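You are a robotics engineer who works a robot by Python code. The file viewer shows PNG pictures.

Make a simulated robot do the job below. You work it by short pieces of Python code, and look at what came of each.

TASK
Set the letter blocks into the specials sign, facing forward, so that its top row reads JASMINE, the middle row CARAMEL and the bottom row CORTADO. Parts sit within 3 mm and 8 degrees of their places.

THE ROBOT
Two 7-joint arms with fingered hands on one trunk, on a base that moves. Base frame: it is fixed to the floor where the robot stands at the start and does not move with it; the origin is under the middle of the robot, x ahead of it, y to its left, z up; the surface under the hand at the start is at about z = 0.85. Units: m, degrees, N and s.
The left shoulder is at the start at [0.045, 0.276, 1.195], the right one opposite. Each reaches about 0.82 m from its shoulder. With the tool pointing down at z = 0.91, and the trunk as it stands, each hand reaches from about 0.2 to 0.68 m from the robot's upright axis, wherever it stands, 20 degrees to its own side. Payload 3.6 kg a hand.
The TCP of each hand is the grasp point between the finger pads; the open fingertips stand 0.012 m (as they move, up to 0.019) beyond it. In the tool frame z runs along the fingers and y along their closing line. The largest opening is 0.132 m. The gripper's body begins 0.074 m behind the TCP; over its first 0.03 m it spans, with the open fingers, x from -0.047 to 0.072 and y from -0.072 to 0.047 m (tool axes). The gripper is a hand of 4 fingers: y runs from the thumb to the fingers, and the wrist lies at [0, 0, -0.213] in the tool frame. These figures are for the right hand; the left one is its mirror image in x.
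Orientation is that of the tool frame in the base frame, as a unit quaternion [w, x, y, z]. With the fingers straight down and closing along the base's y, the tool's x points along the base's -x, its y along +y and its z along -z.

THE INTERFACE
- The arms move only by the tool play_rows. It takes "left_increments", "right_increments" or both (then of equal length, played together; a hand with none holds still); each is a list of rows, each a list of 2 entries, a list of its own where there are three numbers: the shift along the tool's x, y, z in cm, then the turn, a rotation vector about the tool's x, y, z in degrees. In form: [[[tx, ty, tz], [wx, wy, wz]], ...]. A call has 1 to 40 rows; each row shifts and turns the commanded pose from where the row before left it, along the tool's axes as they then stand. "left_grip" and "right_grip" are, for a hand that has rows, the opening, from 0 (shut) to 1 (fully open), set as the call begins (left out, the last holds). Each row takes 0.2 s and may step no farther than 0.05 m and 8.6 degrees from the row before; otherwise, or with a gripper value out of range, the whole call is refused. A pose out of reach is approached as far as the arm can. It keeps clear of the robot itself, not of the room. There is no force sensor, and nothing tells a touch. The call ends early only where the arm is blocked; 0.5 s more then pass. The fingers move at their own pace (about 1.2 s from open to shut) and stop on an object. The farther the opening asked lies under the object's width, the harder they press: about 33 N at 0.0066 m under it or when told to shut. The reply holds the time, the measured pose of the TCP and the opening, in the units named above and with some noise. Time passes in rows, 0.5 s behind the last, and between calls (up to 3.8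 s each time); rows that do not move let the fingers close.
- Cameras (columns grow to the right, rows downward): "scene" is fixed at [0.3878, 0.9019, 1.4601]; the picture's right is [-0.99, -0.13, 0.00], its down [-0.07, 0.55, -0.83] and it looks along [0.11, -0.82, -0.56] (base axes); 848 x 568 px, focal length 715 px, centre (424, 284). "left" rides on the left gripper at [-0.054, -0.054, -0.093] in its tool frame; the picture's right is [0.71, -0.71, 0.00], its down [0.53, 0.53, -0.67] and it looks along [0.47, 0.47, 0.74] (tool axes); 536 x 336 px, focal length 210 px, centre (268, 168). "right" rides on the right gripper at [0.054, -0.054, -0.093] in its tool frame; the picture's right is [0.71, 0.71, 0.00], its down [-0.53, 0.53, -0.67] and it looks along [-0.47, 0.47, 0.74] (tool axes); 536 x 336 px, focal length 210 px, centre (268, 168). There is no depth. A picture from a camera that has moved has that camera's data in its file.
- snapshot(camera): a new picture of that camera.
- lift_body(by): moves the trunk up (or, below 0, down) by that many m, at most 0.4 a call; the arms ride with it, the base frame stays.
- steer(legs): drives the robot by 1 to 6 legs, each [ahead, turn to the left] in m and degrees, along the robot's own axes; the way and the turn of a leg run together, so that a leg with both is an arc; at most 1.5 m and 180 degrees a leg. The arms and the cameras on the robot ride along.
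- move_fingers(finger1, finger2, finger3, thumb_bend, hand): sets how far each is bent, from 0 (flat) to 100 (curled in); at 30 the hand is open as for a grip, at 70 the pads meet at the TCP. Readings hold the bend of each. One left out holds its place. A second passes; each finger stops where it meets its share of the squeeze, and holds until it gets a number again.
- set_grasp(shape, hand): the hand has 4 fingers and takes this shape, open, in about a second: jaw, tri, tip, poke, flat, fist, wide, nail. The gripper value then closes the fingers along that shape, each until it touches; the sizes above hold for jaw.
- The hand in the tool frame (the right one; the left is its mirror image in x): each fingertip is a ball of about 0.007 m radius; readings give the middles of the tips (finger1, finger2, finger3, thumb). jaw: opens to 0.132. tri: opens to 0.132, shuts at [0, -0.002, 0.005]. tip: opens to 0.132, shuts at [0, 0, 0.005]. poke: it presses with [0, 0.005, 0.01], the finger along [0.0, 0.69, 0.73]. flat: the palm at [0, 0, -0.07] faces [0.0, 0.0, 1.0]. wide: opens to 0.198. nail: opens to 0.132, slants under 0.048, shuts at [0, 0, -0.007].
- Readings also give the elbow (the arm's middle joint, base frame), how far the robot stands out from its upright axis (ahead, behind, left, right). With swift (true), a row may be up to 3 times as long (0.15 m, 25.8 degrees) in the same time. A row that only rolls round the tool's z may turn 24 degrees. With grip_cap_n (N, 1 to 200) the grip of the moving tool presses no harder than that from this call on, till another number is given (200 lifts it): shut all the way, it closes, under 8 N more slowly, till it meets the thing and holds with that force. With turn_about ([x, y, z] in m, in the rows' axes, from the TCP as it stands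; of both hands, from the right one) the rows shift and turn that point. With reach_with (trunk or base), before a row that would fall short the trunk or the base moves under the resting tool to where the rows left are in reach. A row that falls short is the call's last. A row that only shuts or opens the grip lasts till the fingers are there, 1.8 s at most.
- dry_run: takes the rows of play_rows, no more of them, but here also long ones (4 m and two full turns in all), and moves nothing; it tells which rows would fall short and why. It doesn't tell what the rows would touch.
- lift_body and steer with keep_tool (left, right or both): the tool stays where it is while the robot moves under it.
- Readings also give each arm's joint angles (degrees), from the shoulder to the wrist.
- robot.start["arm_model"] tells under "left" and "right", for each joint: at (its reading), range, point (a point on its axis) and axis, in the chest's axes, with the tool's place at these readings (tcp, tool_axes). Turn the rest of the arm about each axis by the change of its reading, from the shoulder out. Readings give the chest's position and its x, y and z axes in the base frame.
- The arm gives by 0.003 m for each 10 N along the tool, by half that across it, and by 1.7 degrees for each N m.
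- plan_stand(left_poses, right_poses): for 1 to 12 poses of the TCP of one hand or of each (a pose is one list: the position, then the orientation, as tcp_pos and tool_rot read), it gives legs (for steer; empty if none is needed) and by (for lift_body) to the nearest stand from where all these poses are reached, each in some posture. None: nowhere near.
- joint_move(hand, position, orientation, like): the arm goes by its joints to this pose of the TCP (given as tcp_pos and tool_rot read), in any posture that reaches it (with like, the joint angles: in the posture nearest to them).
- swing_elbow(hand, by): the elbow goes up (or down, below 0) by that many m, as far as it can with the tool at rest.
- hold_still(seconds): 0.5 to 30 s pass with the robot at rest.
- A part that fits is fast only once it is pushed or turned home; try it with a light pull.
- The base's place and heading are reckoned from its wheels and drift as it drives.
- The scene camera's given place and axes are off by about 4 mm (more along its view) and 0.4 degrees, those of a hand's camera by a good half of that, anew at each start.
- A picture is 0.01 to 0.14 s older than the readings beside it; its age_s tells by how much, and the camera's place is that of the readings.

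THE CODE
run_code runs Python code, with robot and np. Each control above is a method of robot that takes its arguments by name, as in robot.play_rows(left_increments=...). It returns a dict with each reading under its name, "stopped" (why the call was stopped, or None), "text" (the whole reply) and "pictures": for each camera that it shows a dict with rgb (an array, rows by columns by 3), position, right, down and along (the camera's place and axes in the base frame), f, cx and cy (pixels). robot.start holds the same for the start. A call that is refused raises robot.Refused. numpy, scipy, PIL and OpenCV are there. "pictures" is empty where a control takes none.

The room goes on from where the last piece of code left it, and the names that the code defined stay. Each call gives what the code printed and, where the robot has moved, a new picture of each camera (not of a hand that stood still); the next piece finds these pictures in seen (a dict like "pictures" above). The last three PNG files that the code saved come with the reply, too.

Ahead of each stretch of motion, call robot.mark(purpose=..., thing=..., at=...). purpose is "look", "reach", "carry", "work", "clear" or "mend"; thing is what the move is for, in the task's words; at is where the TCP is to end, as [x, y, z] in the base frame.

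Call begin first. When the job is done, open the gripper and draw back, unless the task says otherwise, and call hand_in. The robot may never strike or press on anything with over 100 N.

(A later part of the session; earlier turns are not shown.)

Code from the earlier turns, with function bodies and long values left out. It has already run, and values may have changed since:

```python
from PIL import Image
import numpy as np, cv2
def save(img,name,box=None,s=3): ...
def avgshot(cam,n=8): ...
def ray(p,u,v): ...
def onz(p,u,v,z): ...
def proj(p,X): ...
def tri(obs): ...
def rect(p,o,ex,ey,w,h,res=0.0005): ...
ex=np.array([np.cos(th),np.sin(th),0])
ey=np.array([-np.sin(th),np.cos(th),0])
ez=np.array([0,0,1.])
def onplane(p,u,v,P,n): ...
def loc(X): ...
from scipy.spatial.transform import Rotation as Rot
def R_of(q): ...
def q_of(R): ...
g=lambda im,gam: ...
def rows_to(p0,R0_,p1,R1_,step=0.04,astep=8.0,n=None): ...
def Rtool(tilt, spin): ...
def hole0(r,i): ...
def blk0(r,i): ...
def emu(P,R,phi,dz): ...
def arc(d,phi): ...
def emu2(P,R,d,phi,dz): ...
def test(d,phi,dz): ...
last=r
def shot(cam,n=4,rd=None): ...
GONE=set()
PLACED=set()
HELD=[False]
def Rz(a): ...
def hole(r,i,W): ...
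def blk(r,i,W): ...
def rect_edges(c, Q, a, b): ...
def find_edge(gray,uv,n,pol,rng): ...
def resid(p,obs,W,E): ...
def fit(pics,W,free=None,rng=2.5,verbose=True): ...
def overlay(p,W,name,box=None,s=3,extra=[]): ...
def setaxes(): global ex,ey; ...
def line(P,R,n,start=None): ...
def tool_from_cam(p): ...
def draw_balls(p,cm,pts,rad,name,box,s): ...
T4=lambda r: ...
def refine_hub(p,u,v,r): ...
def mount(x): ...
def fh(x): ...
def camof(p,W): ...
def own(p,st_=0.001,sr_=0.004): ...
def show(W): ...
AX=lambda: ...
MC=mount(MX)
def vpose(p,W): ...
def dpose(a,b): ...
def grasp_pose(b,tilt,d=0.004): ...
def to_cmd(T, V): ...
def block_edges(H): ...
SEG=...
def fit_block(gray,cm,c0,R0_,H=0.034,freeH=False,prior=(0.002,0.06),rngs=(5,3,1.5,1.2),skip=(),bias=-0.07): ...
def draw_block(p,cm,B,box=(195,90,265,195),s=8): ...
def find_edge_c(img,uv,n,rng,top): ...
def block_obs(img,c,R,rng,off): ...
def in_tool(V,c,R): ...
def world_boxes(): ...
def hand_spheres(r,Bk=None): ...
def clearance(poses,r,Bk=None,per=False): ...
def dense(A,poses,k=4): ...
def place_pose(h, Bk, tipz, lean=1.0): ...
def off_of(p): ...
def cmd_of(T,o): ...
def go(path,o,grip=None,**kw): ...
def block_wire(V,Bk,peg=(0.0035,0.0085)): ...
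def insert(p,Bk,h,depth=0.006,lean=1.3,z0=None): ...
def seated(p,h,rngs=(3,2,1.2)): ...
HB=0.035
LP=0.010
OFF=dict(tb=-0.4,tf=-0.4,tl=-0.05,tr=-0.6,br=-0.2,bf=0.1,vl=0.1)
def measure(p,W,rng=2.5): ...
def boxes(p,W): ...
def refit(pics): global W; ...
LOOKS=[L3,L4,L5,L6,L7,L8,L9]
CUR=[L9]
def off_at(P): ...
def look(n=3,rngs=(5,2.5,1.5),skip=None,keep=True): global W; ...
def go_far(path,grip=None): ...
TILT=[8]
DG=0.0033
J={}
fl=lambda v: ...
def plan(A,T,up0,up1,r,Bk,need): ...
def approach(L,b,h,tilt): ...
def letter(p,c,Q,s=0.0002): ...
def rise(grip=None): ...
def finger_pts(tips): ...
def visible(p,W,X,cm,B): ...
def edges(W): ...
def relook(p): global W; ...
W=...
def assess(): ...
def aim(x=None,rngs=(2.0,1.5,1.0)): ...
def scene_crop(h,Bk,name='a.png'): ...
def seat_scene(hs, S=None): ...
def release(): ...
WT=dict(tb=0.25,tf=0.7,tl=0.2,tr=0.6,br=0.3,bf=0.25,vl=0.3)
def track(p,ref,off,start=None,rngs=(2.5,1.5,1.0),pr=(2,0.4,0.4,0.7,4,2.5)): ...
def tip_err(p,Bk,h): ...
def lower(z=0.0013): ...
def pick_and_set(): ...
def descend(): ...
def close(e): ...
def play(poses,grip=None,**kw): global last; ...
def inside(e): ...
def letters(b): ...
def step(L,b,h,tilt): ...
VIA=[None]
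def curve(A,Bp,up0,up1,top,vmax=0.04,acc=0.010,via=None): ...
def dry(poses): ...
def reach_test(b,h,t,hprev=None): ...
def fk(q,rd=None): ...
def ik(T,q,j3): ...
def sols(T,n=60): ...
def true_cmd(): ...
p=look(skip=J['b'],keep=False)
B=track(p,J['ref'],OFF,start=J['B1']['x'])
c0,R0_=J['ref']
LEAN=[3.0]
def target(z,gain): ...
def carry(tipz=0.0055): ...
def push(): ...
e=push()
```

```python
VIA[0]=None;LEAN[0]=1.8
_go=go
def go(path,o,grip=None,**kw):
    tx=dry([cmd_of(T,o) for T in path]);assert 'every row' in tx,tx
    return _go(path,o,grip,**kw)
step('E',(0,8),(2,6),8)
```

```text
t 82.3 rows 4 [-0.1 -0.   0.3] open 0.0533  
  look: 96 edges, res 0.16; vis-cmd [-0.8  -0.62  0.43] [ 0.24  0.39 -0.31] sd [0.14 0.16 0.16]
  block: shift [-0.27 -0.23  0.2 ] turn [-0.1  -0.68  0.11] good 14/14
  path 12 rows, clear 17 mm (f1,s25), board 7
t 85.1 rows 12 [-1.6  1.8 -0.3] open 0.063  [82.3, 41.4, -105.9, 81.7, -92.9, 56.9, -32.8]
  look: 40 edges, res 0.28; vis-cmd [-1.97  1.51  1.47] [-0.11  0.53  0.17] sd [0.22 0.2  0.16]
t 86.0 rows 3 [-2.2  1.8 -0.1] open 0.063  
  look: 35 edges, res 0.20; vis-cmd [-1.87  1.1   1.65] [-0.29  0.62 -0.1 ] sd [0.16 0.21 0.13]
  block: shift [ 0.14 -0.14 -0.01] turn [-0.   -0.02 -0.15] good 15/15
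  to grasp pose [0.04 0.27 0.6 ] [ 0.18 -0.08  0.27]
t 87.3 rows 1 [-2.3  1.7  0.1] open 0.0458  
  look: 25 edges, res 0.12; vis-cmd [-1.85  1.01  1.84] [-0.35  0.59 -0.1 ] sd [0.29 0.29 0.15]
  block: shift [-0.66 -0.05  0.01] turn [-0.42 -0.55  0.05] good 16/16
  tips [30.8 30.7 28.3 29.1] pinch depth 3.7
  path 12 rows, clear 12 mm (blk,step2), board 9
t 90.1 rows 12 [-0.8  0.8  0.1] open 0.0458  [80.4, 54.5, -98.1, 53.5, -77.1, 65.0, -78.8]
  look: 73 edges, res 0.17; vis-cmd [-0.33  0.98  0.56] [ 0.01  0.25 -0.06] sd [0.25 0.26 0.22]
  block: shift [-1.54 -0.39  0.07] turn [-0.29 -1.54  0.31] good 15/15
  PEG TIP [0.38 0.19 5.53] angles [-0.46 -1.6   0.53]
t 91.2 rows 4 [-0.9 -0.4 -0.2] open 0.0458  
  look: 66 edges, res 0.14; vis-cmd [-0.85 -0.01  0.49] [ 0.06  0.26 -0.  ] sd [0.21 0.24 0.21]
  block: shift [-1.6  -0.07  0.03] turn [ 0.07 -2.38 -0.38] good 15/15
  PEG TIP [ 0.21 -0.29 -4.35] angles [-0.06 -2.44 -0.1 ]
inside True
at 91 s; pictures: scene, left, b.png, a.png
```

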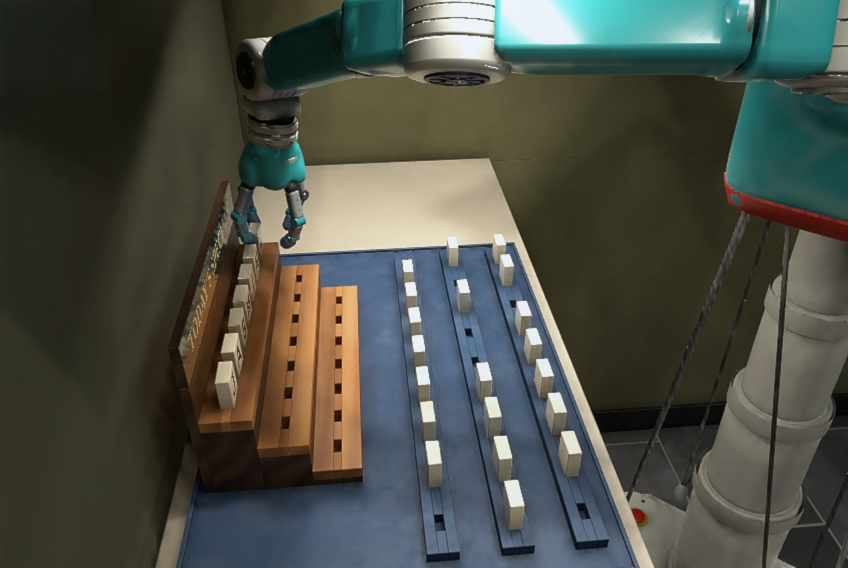

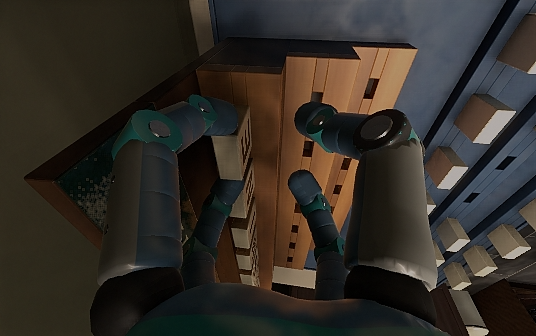

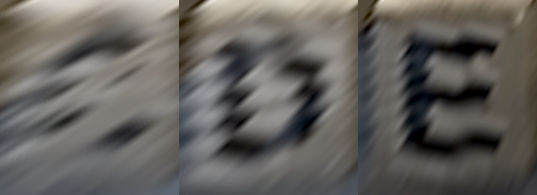

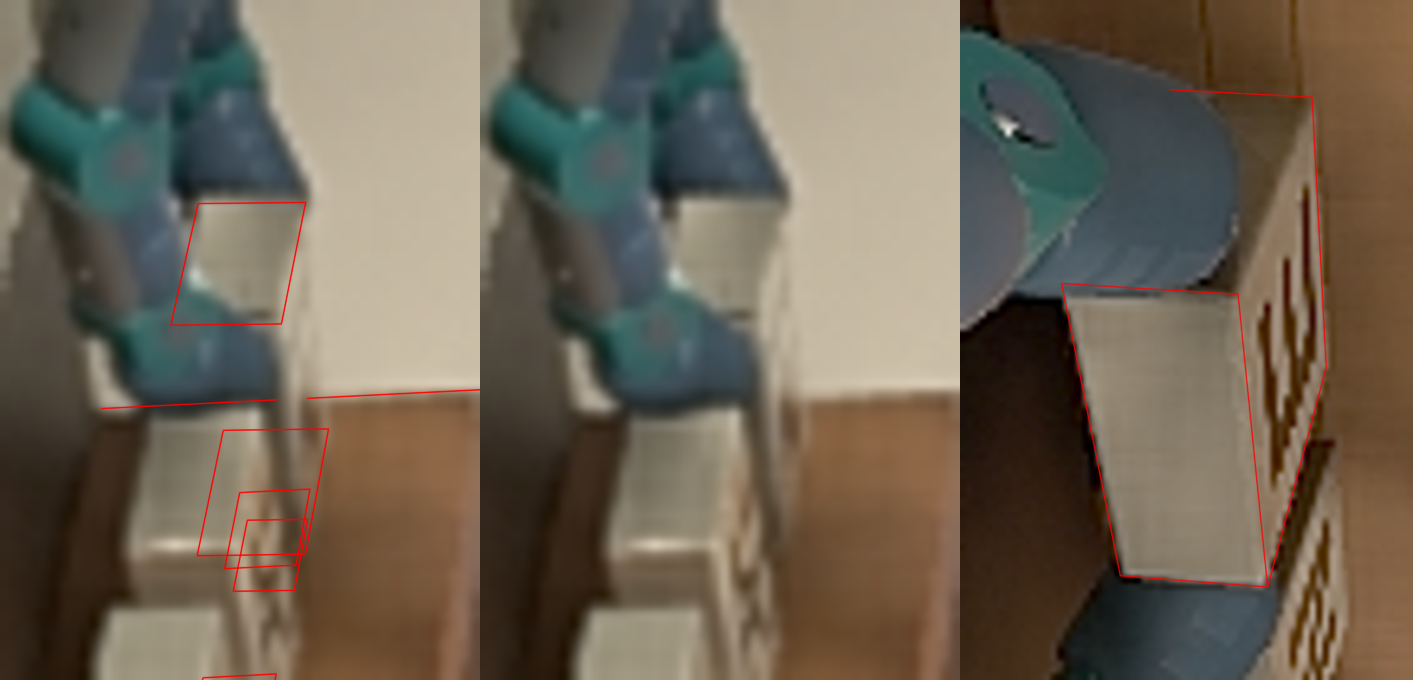

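```python
k0=[i for i,p in enumerate(LOOKS) if p is J['hover']][0]
nold=len(LOOKS)-[i for i,p in enumerate(LOOKS[::-1]) if p['V'][0][0]<0.28][-1]-1
for p in LOOKS[:nold]: p['cmd']=(p['cmd'][0]+0.001*ez,Rot.from_rotvec(-ey*np.radians(0.35)).as_matrix()@p['cmd'][1])
def descend():
    T=grasp_pose(J['b'],TILT[0],DG);o=off_of(CUR[0]);o=(np.array([o[0][0],o[0][1],0.5*o[0][2]+0.5*0.0016+0.0002]),o[1])
    go([(T[0]+z*ez,T[1]) for z in (0.009,0.0025,0)],o);look();return assess()
def chain_ok(b,h,t):
    G,R=grasp_pose(b,t,DG);o=off_at(G)
    p1=plan(CUR[0]['V'],(G+0.016*ez,R),0,0.002,0.0383,None,0.009)+[(G+z*ez,R) for z in (0.009,0.0025,-0.002)]
    Bk=dict(zip('cR',in_tool((G,R),blk(*b,W),AX())));GONE.add(b)
    try: p2=plan((G,R),place_pose(h,Bk,0.0055,-1),0.012,0.004,0.03,Bk,0.011)
    finally: GONE.discard(b)
    tx=dry([cmd_of(q,o) for q in (p1+p2)[:40]]);print('  chain',b,t,tx);return 'every row' in tx
def fetch(L,b,h,tilts):
    for t in tilts:
        if chain_ok(b,h,t+2) and chain_ok(b,h,t): break
    else: raise RuntimeError('out of reach')
    approach(L,b,h,t);Image.fromarray(letters(b)).save('b.png')
def let_go():
    assert inside(J['e'])
    x=release();assert abs(x[2])<1.5 and J['B3']['good']>=8
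def set_it():
    e=pick_and_set();scene_crop(J['h'],J['B2']);print('inside',inside(e))
let_go();LEAN[0]=1.3
fetch('C',(0,5),(1,0),[8,4])
S=shot('scene');overlay(S,W,'c.png',(195,215,305,420),6,extra=[e[:2] for h in PLACED for e in rect_edges(hole(*h,W)+HB*ez,AX(),.007,.016)]);print(seat_scene(sorted(PLACED),S))
set_it()
```

```text
t 92.8 rows 4 [-1.3 -0.5 -1.2] open 0.0533  
  look: 71 edges, res 0.17; vis-cmd [-1.5  -0.29 -0.53] [ 0.03  0.17 -0.06] sd [0.26 0.26 0.21]
  block: shift [-0.04 -0.08 -0.15] turn [-0.11 -0.13 -0.08] good 13/13
  path 11 rows, clear 15 mm (f1,s25), board 11
  path 12 rows, clear 12 mm (blk,b04), board 9000
  chain (0, 5) 10 every row is in reach
  path 11 rows, clear 15 mm (f1,s25), board 11
  path 12 rows, clear 12 mm (blk,b04), board 9000
  chain (0, 5) 8 every row is in reach
  path 11 rows, clear 15 mm (f1,s25), board 11
t 95.4 rows 11 [-0.8  1.8 -0.1] open 0.0637  [79.3, 70.4, -112.4, 112.9, -110.2, 51.5, -25.8]
  look: 55 edges, res 0.19; vis-cmd [0.07 1.5  0.9 ] [-0.06  0.49 -0.02] sd [0.08 0.12 0.07]
{(2, 0): array([0.5, 0.7, 0.2, 0.8]), (2, 1): array([ 0.8,  1.1, -0.4,  1.3]), (2, 2): array([ 0.4,  1.3, -0.3,  1.1]), (2, 3): array([ 0.5,  2.3, -0.1,  1.1]), (2, 4): array([ 0.2,  0.8, -0.6,  1.1]), (2, 5): array([ 0.2,  1.8, -1.1,  2.5]), (2, 6): array([-0.3,  1.1, -0.8,  2.4])}
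t 96.2 rows 3 [-1.6  0.3 -0. ] open 0.0637  
  look: 50 edges, res 0.18; vis-cmd [-1.27  1.    0.83] [-0.    0.61  0.06] sd [0.07 0.1  0.06]
  block: shift [ 0.17  0.08 -0.02] turn [ 0.01 -0.05 -0.  ] good 16/16
  to grasp pose [1.5  0.58 0.6 ] [-0.06 -0.12 -0.07]
t 97.5 rows 1 [-1.3  0.1  0.3] open 0.0441  
  look: 45 edges, res 0.21; vis-cmd [-1.08  0.91  1.14] [-0.02  0.54  0.02] sd [0.07 0.1  0.06]
  block: shift [-1.49 -0.27 -0.19] turn [-0.3  -1.83 -0.23] good 14/14
  tips [29.9 30.  20.6 24.7] pinch depth 3.4
  path 12 rows, clear 11 mm (blk,b04), board 9000
t 100.3 rows 12 [-1.2  0.7 -0.4] open 0.0441  [75.7, 94.2, -113.2, 89.9, -78.0, 45.9, -87.3]
  look: 39 edges, res 0.18; vis-cmd [-0.35  0.03  0.57] [ 0.02  0.26 -0.13] sd [0.25 0.2  0.26]
  block: shift [-1.63 -0.28 -0.39] turn [ 0.19  0.59 -0.78] good 16/16
  PEG TIP [-1.34  0.08  4.18] angles [ 0.23  2.29 -0.78]
t 101.1 rows 2 [-1.4  0.1  0.2] open 0.0445  
  look: 32 edges, res 0.12; vis-cmd [-0.49  0.77  0.23] [ 0.27  0.54 -0.1 ] sd [0.31 0.19 0.3 ]
  block: shift [-1.68 -0.07  0.05] turn [-0.17  0.92 -0.46] good 16/16
  PEG TIP [-0.98  0.89  1.29] angles [ 0.14  0.12 -0.42]
t 102.5 rows 3 [-2.3  0.8 -0. ] open 0.044  
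  look: 32 edges, res 0.16; vis-cmd [-1.11  0.65 -0.27] [ 0.19  0.48 -0.12] sd [0.28 0.17 0.27]
  block: shift [-1.82 -0.52 -0.34] turn [-0.1  -0.8  -0.37] good 16/16
  PEG TIP [ 0.34 -0.29 -9.34] angles [ 0.13 -2.28 -0.35]
inside True
at 102 s; pictures: scene, left, b.png, c.png, a.png
```

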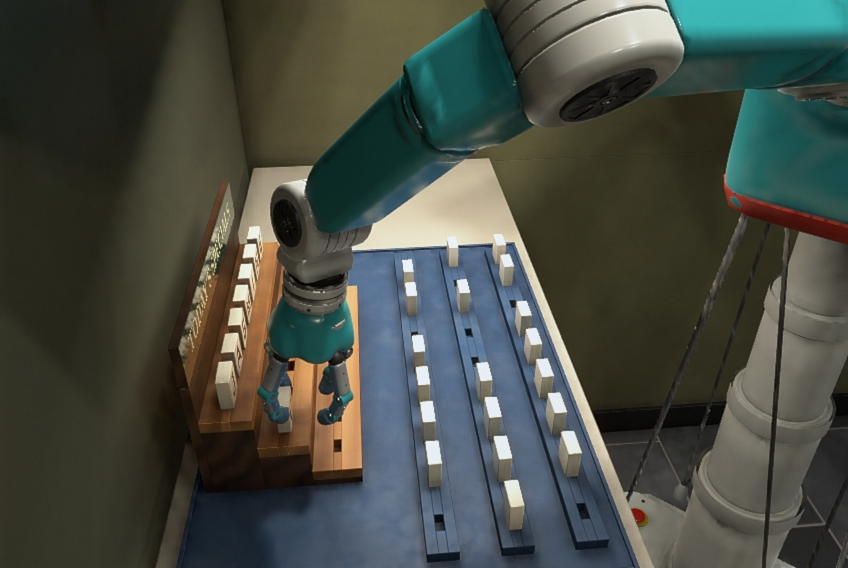

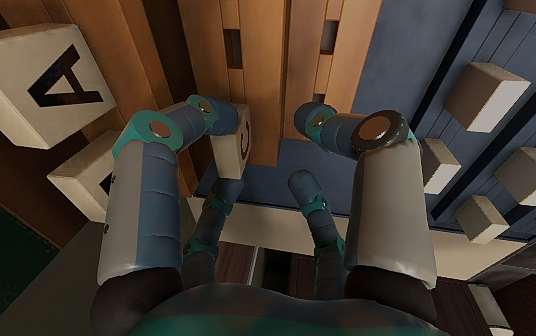

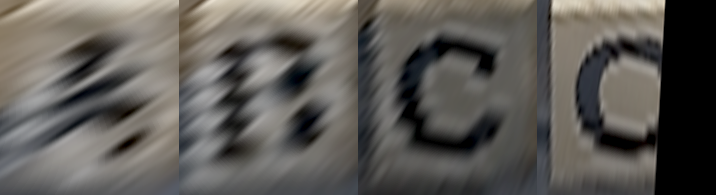

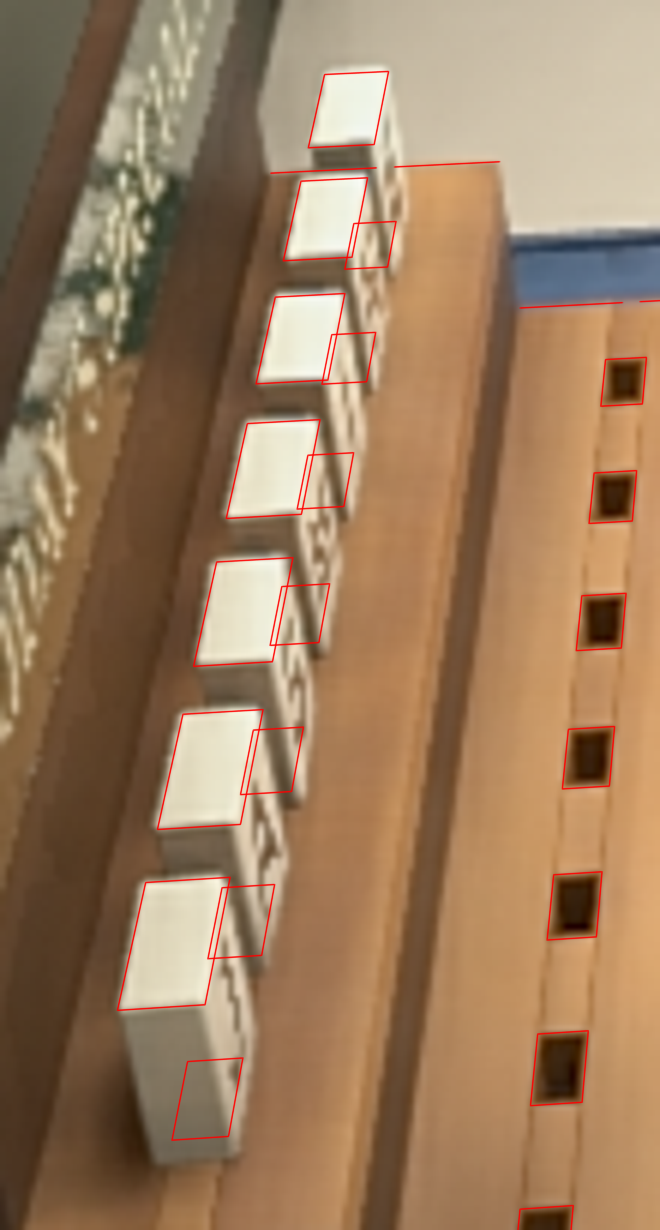

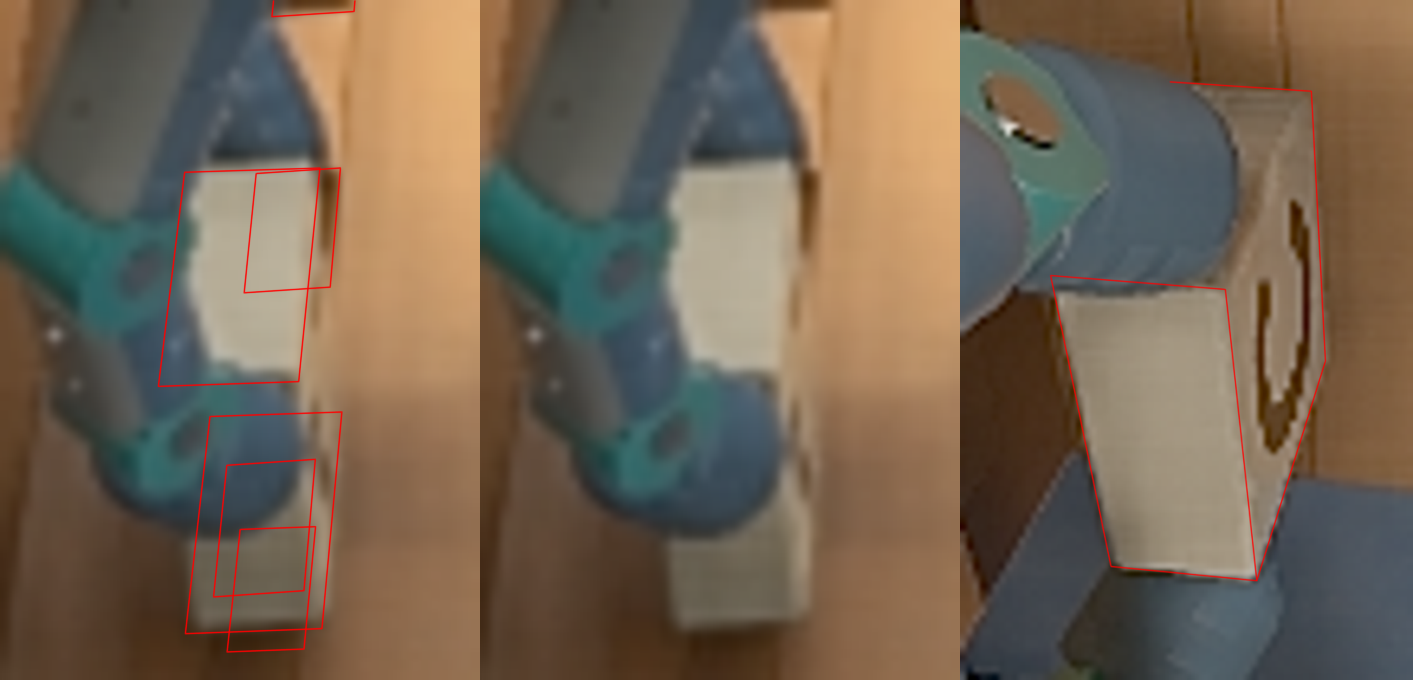

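```python
let_go();fetch('A',(0,1),(1,1),[8,5,2]);set_it()
```

```text
t 104.2 rows 4 [-1.7  0.6 -1.1] open 0.0522  
  look: 34 edges, res 0.13; vis-cmd [-0.41  0.76 -0.38] [ 0.26  0.41 -0.17] sd [0.3  0.22 0.29]
  block: shift [-0.1   0.05 -0.16] turn [ 0.13 -0.64 -0.88] good 15/15
  path 9 rows, clear 14 mm (f0,s10), board 9000
  path 11 rows, clear 12 mm (blk,s10), board 9000
  chain (0, 1) 10 every row is in reach
  path 9 rows, clear 14 mm (f0,s10), board 9000
  path 11 rows, clear 12 mm (blk,s10), board 9000
  chain (0, 1) 8 every row is in reach
  path 9 rows, clear 14 mm (f0,s10), board 9000
t 106.4 rows 9 [-2.7  0.3 -1.7] open 0.0632  [64.5, 106.1, -118.3, 122.6, -121.3, 35.0, -47.1]
  look: 37 edges, res 0.22; vis-cmd [-0.6   0.98 -0.29] [ 0.12  0.22 -0.17] sd [0.1  0.19 0.09]
t 107.5 rows 3 [-2.   0.6  0.6] open 0.0632  
  look: 35 edges, res 0.39; vis-cmd [-0.97  0.82  0.84] [-0.04  0.3  -0.2 ] sd [0.1  0.16 0.08]
  block: shift [ 0.1   0.12 -0.04] turn [ 0.02 -0.04 -0.12] good 14/16
  to grasp pose [ 0.47  0.28 -0.02] [ 0.15 -0.08  0.04]
t 108.8 rows 1 [-2.   0.8  0.8] open 0.0462  
  look: 24 edges, res 0.19; vis-cmd [-0.9   1.17  1.1 ] [ 0.    0.28 -0.18] sd [0.1  0.2  0.09]
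  block: shift [-1.12  0.3  -0.  ] turn [ 0.6  -1.73 -1.36] good 14/15
  tips [30.  31.2 28.9 29.3] pinch depth 3.1
  path 11 rows, clear 12 mm (blk,s10), board 9000
t 111.5 rows 11 [-1.2  0.7 -0.8] open 0.0455  [78.0, 89.6, -112.9, 90.2, -80.2, 47.4, -80.7]
  look: 43 edges, res 0.19; vis-cmd [-0.96  0.42  0.14] [ 0.07  0.23 -0.19] sd [0.22 0.18 0.22]
  block: shift [-1.6   0.06 -0.28] turn [ 0.22 -2.07  0.03] good 16/16
  PEG TIP [-0.45 -0.01  4.27] angles [ 0.2  -0.51 -0.02]
t 112.7 rows 4 [-1.7  0.5 -0.3] open 0.0458  
  look: 44 edges, res 0.22; vis-cmd [-0.4   0.86  0.37] [ 0.05  0.19 -0.14] sd [0.2  0.16 0.2 ]
  block: shift [-1.67  0.24 -0.08] turn [ 0.2  -2.27 -0.9 ] good 15/16
  PEG TIP [ 0.52  0.59 -4.49] angles [ 0.15 -0.74 -0.9 ]
inside True
at 113 s; pictures: scene, left, b.png, a.png
```

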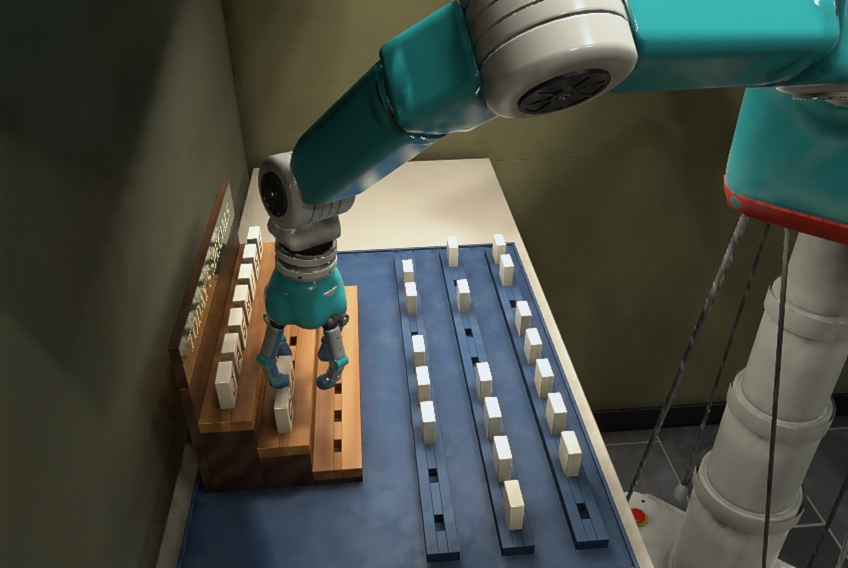

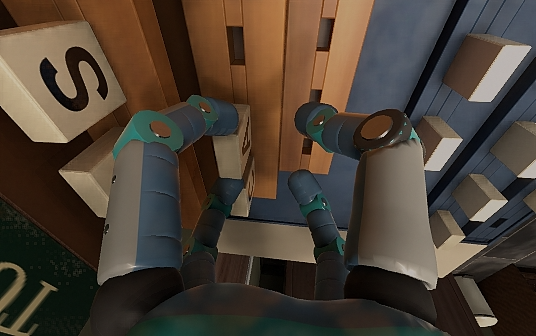

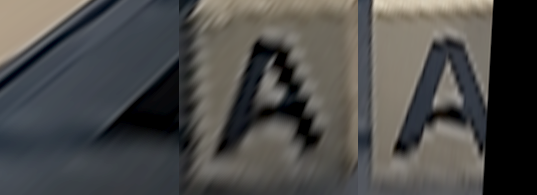

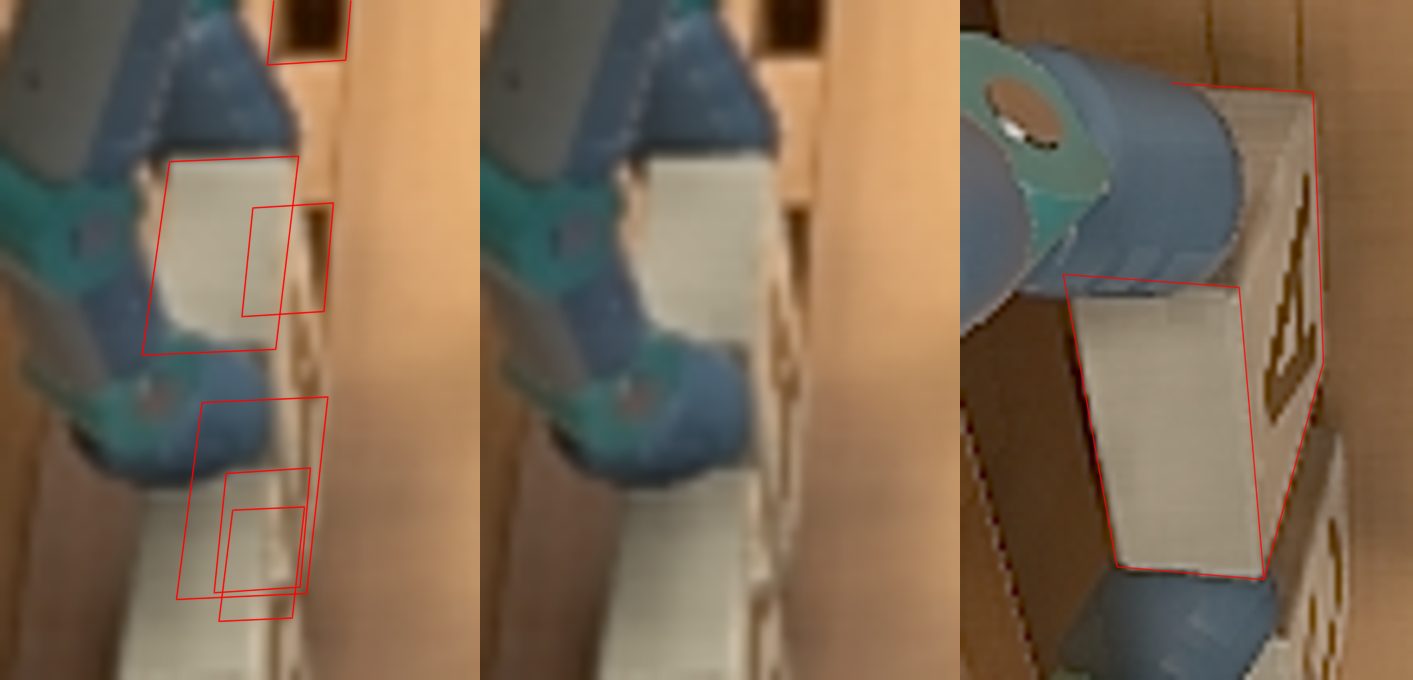

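```python
let_go();fetch('R',(2,4),(1,2),[6,3,0])
```

```text
t 114.1 rows 4 [-0.7 -0.6  0.3] open 0.0537  
  look: 45 edges, res 0.16; vis-cmd [-0.26  0.28  0.5 ] [ 0.04  0.19 -0.19] sd [0.21 0.19 0.2 ]
  block: shift [ 0.33  0.06 -0.13] turn [ 0.2  -0.66 -0.12] good 15/15
  path 13 rows, clear 19 mm (f1,s11), board 9000
  path 13 rows, clear 14 mm (blk,b04), board 9000
  chain (2, 4) 8 every row is in reach
  path 13 rows, clear 19 mm (f1,s11), board 9000
  path 13 rows, clear 14 mm (blk,b04), board 9000
  chain (2, 4) 6 every row is in reach
  path 13 rows, clear 19 mm (f1,s11), board 9000
t 117.0 rows 13 [-2.5  1.2  1.3] open 0.0638  [69.0, 72.2, -112.0, 141.0, -135.1, 63.8, 3.5]
  look: 55 edges, res 0.17; vis-cmd [-1.52  1.91  2.4 ] [-0.3   0.26 -0.03] sd [0.09 0.18 0.16]
at 117 s; pictures: scene, left, b.png
```

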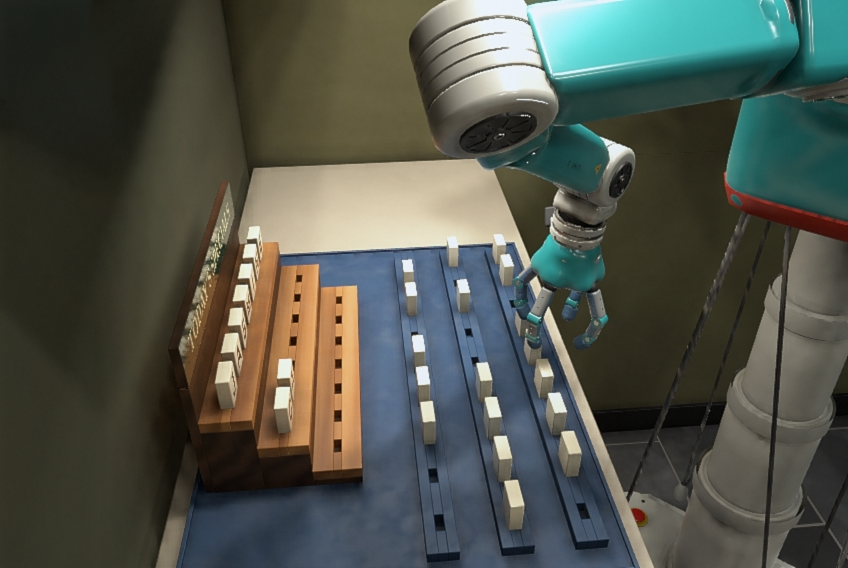

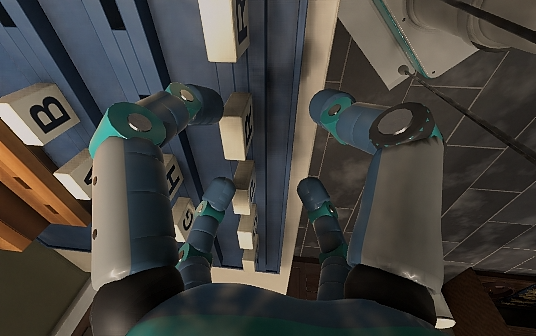

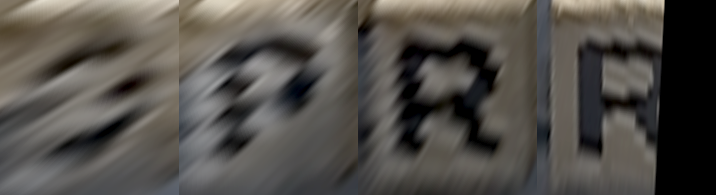

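```python
set_it()
let_go();fetch('A',(0,2),(1,3),[8,5,2]);set_it()
```

```text
t 117.9 rows 3 [-0.9  0.6  1.8] open 0.0638  
  look: 48 edges, res 0.20; vis-cmd [-1.89  1.37  3.02] [-0.03  0.19 -0.06] sd [0.09 0.19 0.18]
  block: shift [0.11 0.21 0.02] turn [ 0.   -0.01 -0.2 ] good 16/16
  to grasp pose [ 0.48  0.75 -0.8 ] [-0.27  0.07  0.02]
t 119.2 rows 1 [-0.7  0.6  2.1] open 0.0461  
  look: 40 edges, res 0.23; vis-cmd [-1.73  1.32  3.42] [-0.03  0.17 -0.04] sd [0.09 0.19 0.19]
  block: shift [-0.92 -0.43 -0.17] turn [-0.11 -0.65  0.19] good 14/14
  tips [31.2 30.3 26.9 29.3] pinch depth 1.9
  path 13 rows, clear 13 mm (blk,b04), board 9000
t 122.2 rows 13 [-1.   1.1  0.3] open 0.0463  [78.8, 83.4, -110.9, 87.5, -80.1, 50.8, -76.7]
  look: 53 edges, res 0.20; vis-cmd [-0.79  1.81  0.03] [ 0.27  0.36 -0.25] sd [0.19 0.16 0.2 ]
  block: shift [-1.94 -0.45 -0.32] turn [-0.1  -2.13 -0.34] good 15/16
  PEG TIP [-0.06  1.54  4.16] angles [ 0.14 -1.42 -0.42]
t 123.2 rows 2 [-1.   1.4 -0.1] open 0.0465  
  look: 50 edges, res 0.17; vis-cmd [-0.35  1.05  0.33] [ 0.24  0.29 -0.27] sd [0.19 0.16 0.19]
  block: shift [-1.99 -0.43 -0.4 ] turn [ 0.05 -2.7  -0.55] good 15/16
  PEG TIP [ 0.87 -0.36  1.55] angles [ 0.27 -2.05 -0.65]
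t 124.2 rows 3 [-1.5  1.6 -0.3] open 0.0464  
  look: 49 edges, res 0.17; vis-cmd [-1.4   1.68  0.07] [ 0.25  0.34 -0.27] sd [0.18 0.14 0.18]
  block: shift [-1.95 -0.49 -0.42] turn [-0.02 -3.8  -0.27] good 15/16
  PEG TIP [ 0.13  0.4  -5.45] angles [ 0.2  -3.11 -0.37]
inside True
t 126.0 rows 4 [-1.1  1.9  0.3] open 0.0541  
  look: 57 edges, res 0.21; vis-cmd [-0.81  0.71  0.84] [ 0.24  0.31 -0.25] sd [0.19 0.17 0.19]
  block: shift [-0.17  0.2   0.37] turn [ 0.23 -0.29  0.1 ] good 13/14
  path 10 rows, clear 18 mm (f0,s12), board 9000
  path 12 rows, clear 11 mm (blk,s12), board 9000
  chain (0, 2) 10 every row is in reach
  path 10 rows, clear 18 mm (f0,s12), board 9000
  path 12 rows, clear 11 mm (blk,s12), board 9000
  chain (0, 2) 8 every row is in reach
  path 10 rows, clear 18 mm (f0,s12), board 9000
t 128.3 rows 10 [-2.1  0.5  1. ] open 0.0639  [74.4, 98.4, -122.7, 123.9, -121.3, 40.5, -38.5]
  look: 41 edges, res 0.30; vis-cmd [-1.    0.82  1.67] [ 0.05  0.3  -0.16] sd [0.1  0.15 0.08]
t 129.1 rows 3 [-2.1  1.4  0.7] open 0.0639  
  look: 40 edges, res 0.37; vis-cmd [-1.01  1.42  1.73] [ 0.1   0.28 -0.14] sd [0.08 0.11 0.07]
  block: shift [ 0.16  0.03 -0.03] turn [ 0.01 -0.04  0.46] good 15/15
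  to grasp pose [ 0.17 -0.58  0.08] [-0.06  0.02 -0.02]
t 130.8 rows 1 [-2.1  1.3  1.2] open 0.0463  
  look: 29 edges, res 0.27; vis-cmd [-1.05  1.34  2.2 ] [ 0.07  0.24 -0.14] sd [0.08 0.12 0.07]
  block: shift [-1.08  0.32 -0.1 ] turn [ 0.47 -1.17 -0.85] good 15/15
  tips [30.9 31.  28.9 28.8] pinch depth 2.8
  path 12 rows, clear 11 mm (blk,s12), board 9000
t 133.6 rows 12 [-1.7  0.1  0.1] open 0.0468  [79.4, 78.0, -109.0, 86.2, -82.8, 51.7, -71.1]
  look: 54 edges, res 0.21; vis-cmd [-0.68  0.72 -0.33] [ 0.32  0.34 -0.24] sd [0.16 0.15 0.17]
  block: shift [-1.72  0.26 -0.04] turn [-0.09 -1.32 -0.43] good 16/16
  PEG TIP [-0.48 -0.06  4.15] angles [ 0.1  -0.14 -0.46]
t 134.9 rows 4 [-2.8  0.1  0.4] open 0.0469  
  look: 48 edges, res 0.20; vis-cmd [-1.72  0.48 -0.02] [-0.11  0.26 -0.21] sd [0.16 0.15 0.16]
  block: shift [-1.87  0.41 -0.01] turn [ 0.13 -3.01 -0.66] good 16/16
  PEG TIP [ 0.03 -0.25 -4.8 ] angles [-0.1  -2.26 -0.65]
inside True
at 135 s; pictures: scene, left, b.png, a.png
```

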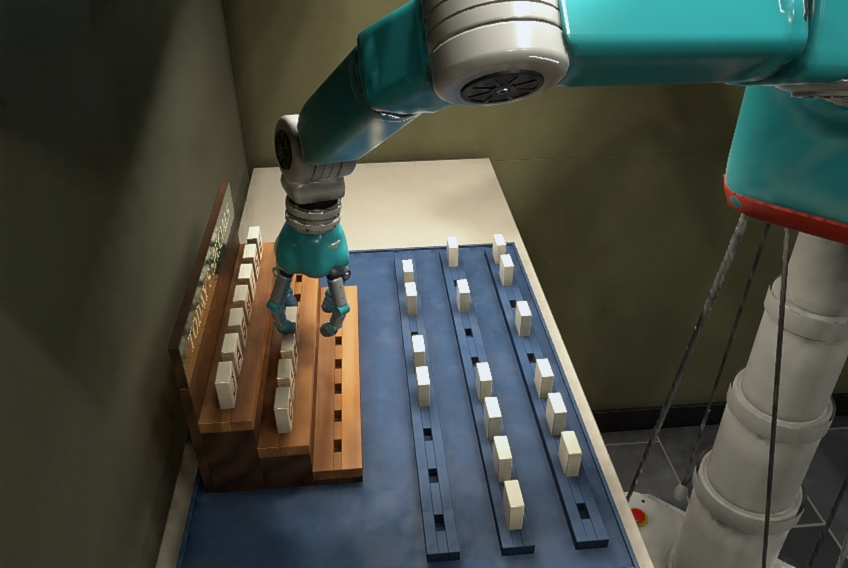

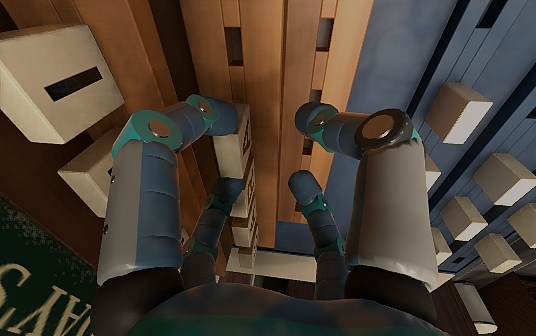

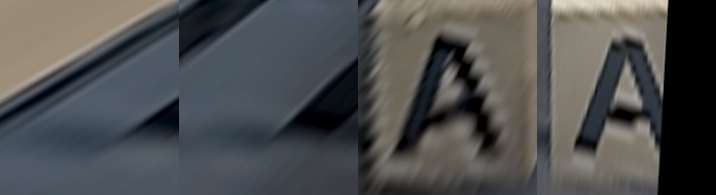

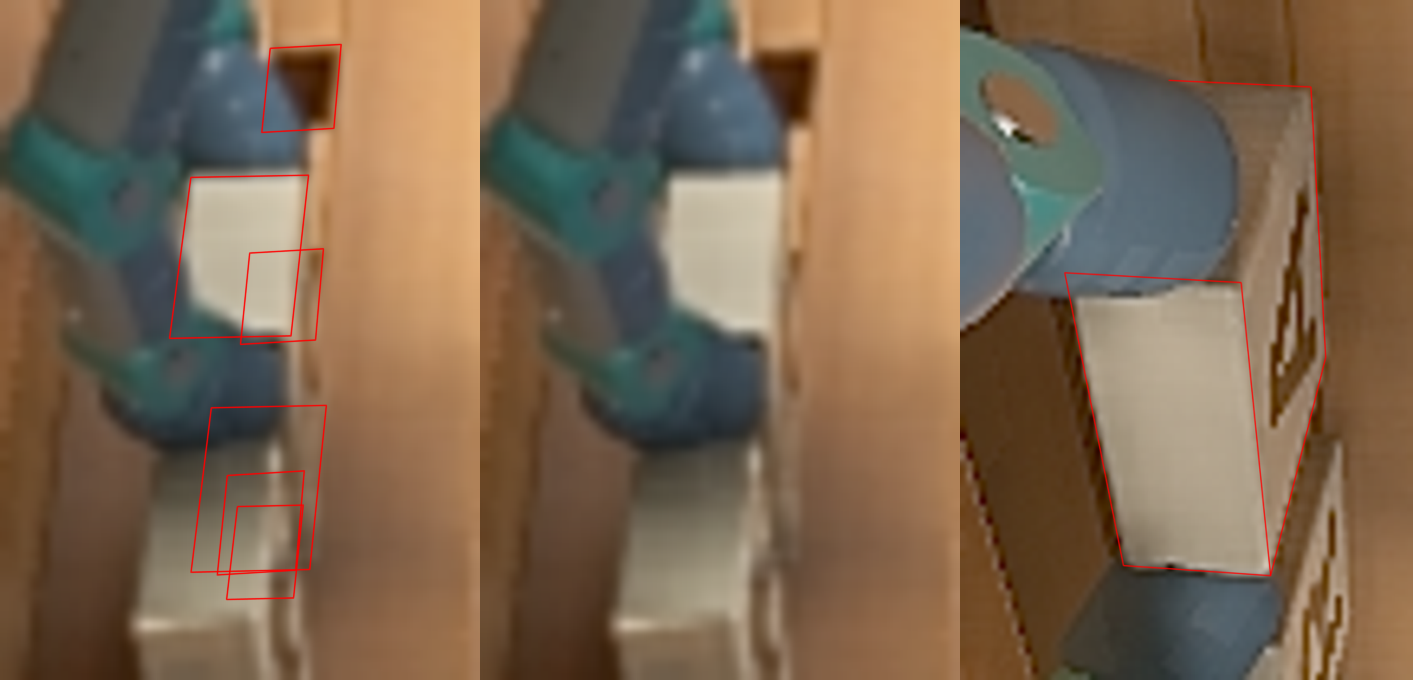

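```python
DG=0.0036
def descend():
    T=grasp_pose(J['b'],TILT[0],DG);o=off_of(CUR[0]);o=(np.array([o[0][0],o[0][1],0.8*o[0][2]+0.2*0.0016+0.0003]),o[1])
    go([(T[0]+z*ez,T[1]) for z in (0.009,0.0025,0)],o);look();return assess()
let_go();fetch('M',(1,8),(1,4),[8,5,2]);Image.open('b.png').save('c.png');set_it()
let_go();fetch('E',(1,0),(1,5),[5,2,0])
```

```text
t 136.3 rows 4 [-1.6  0.7 -0.7] open 0.0537  
  look: 56 edges, res 0.20; vis-cmd [-1.32  0.63 -0.19] [-0.17  0.25 -0.24] sd [0.17 0.17 0.17]
  block: shift [ 0.16 -0.06  0.1 ] turn [ 0.12 -0.45 -0.68] good 15/15
  path 14 rows, clear 18 mm (f1,s13), board 9000
  path 13 rows, clear 12 mm (blk,b07), board 9000
  chain (1, 8) 10 every row is in reach
  path 14 rows, clear 18 mm (f1,s13), board 9000
  path 13 rows, clear 12 mm (blk,b07), board 9000
  chain (1, 8) 8 every row is in reach
  path 14 rows, clear 18 mm (f1,s13), board 9000
t 139.6 rows 14 [-1.6  0.1  0.3] open 0.0638  [85.3, 38.7, -108.0, 93.7, -99.0, 58.0, -16.6]
  look: 33 edges, res 0.29; vis-cmd [-0.51  1.22  0.73] [ 0.11  0.25 -0.28] sd [0.17 0.26 0.34]
t 140.7 rows 3 [-1.7  1.7  1. ] open 0.0638  
  look: 30 edges, res 0.25; vis-cmd [-1.1   1.48  1.37] [ 0.14  0.22 -0.03] sd [0.16 0.23 0.28]
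  block: shift [ 0.15 -0.18 -0.04] turn [ 0.   -0.04  0.13] good 16/16
  to grasp pose [ 0.74 -0.44 -0.21] [-0.03  0.03 -0.25]
t 142.2 rows 1 [-1.7  1.6  1.2] open 0.0459  
  look: 20 edges, res 0.15; vis-cmd [-1.28  1.57  1.15] [ 0.1   0.21 -0.09] sd [0.41 0.45 0.47]
  block: shift [-0.27  0.39 -0.05] turn [ 0.13 -0.93 -0.54] good 16/16
  tips [30.9 31.3 29.4 29.2] pinch depth 3.5
  path 13 rows, clear 12 mm (blk,b07), board 9000
t 145.4 rows 13 [-2.  -0.2 -0.3] open 0.0459  [80.4, 71.4, -108.1, 82.4, -82.5, 53.1, -67.3]
  look: 46 edges, res 0.26; vis-cmd [-0.56 -0.48  0.62] [ 0.01  0.26 -0.13] sd [0.17 0.24 0.2 ]
  block: shift [-1.26  0.48 -0.05] turn [ 0.12  0.46 -0.47] good 16/16
  PEG TIP [-1.65 -0.86  5.44] angles [ 0.07  1.31 -0.41]
t 146.2 rows 2 [-1.9  0.7 -1.4] open 0.0459  
  look: 45 edges, res 0.21; vis-cmd [-0.7   0.06  0.05] [-0.1   0.61 -0.19] sd [0.16 0.21 0.18]
  block: shift [-1.33  0.26  0.12] turn [-0.05  0.37 -0.28] good 14/14
  PEG TIP [-0.7  -0.12  0.76] angles [-0.19 -0.23 -0.27]
t 147.2 rows 3 [-0.5 -0.9 -0.9] open 0.0458  
  look: 44 edges, res 0.17; vis-cmd [-0.53 -0.05 -0.64] [-0.15  0.45 -0.14] sd [0.17 0.22 0.2 ]
  block: shift [-1.39  0.29 -0.05] turn [-0.    0.31  0.18] good 16/16
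  PEG TIP [ 0.03 -0.11 -5.27] angles [-0.2  -0.72  0.23]
inside True
t 148.7 rows 4 [-1.1  1.3 -0.7] open 0.0541  
  look: 47 edges, res 0.21; vis-cmd [-0.6  -0.01  0.32] [-0.17  0.4  -0.13] sd [0.17 0.26 0.19]
  block: shift [-0.    0.06  0.48] turn [ 0.18 -0.41 -0.34] good 15/15
  path 14 rows, clear 18 mm (f1,s13), board 9000
  path 17 rows, clear 11 mm (blk,s14), board 9000
  chain (1, 0) 7 every row is in reach
  path 14 rows, clear 18 mm (f1,s13), board 9000
  path 17 rows, clear 11 mm (blk,s14), board 9000
  chain (1, 0) 5 every row is in reach
  path 14 rows, clear 18 mm (f1,s13), board 9000
t 151.7 rows 14 [-0.9  1.6  1.3] open 0.0634  [63.0, 116.9, -128.0, 130.4, -130.2, 29.7, -48.1]
  look: 15 edges, res 0.12; vis-cmd [-0.51  1.13  2.78] [-0.01  0.22 -0.26] sd [0.39 0.3  0.18]
at 152 s; pictures: scene, left, c.png, a.png, b.png
```

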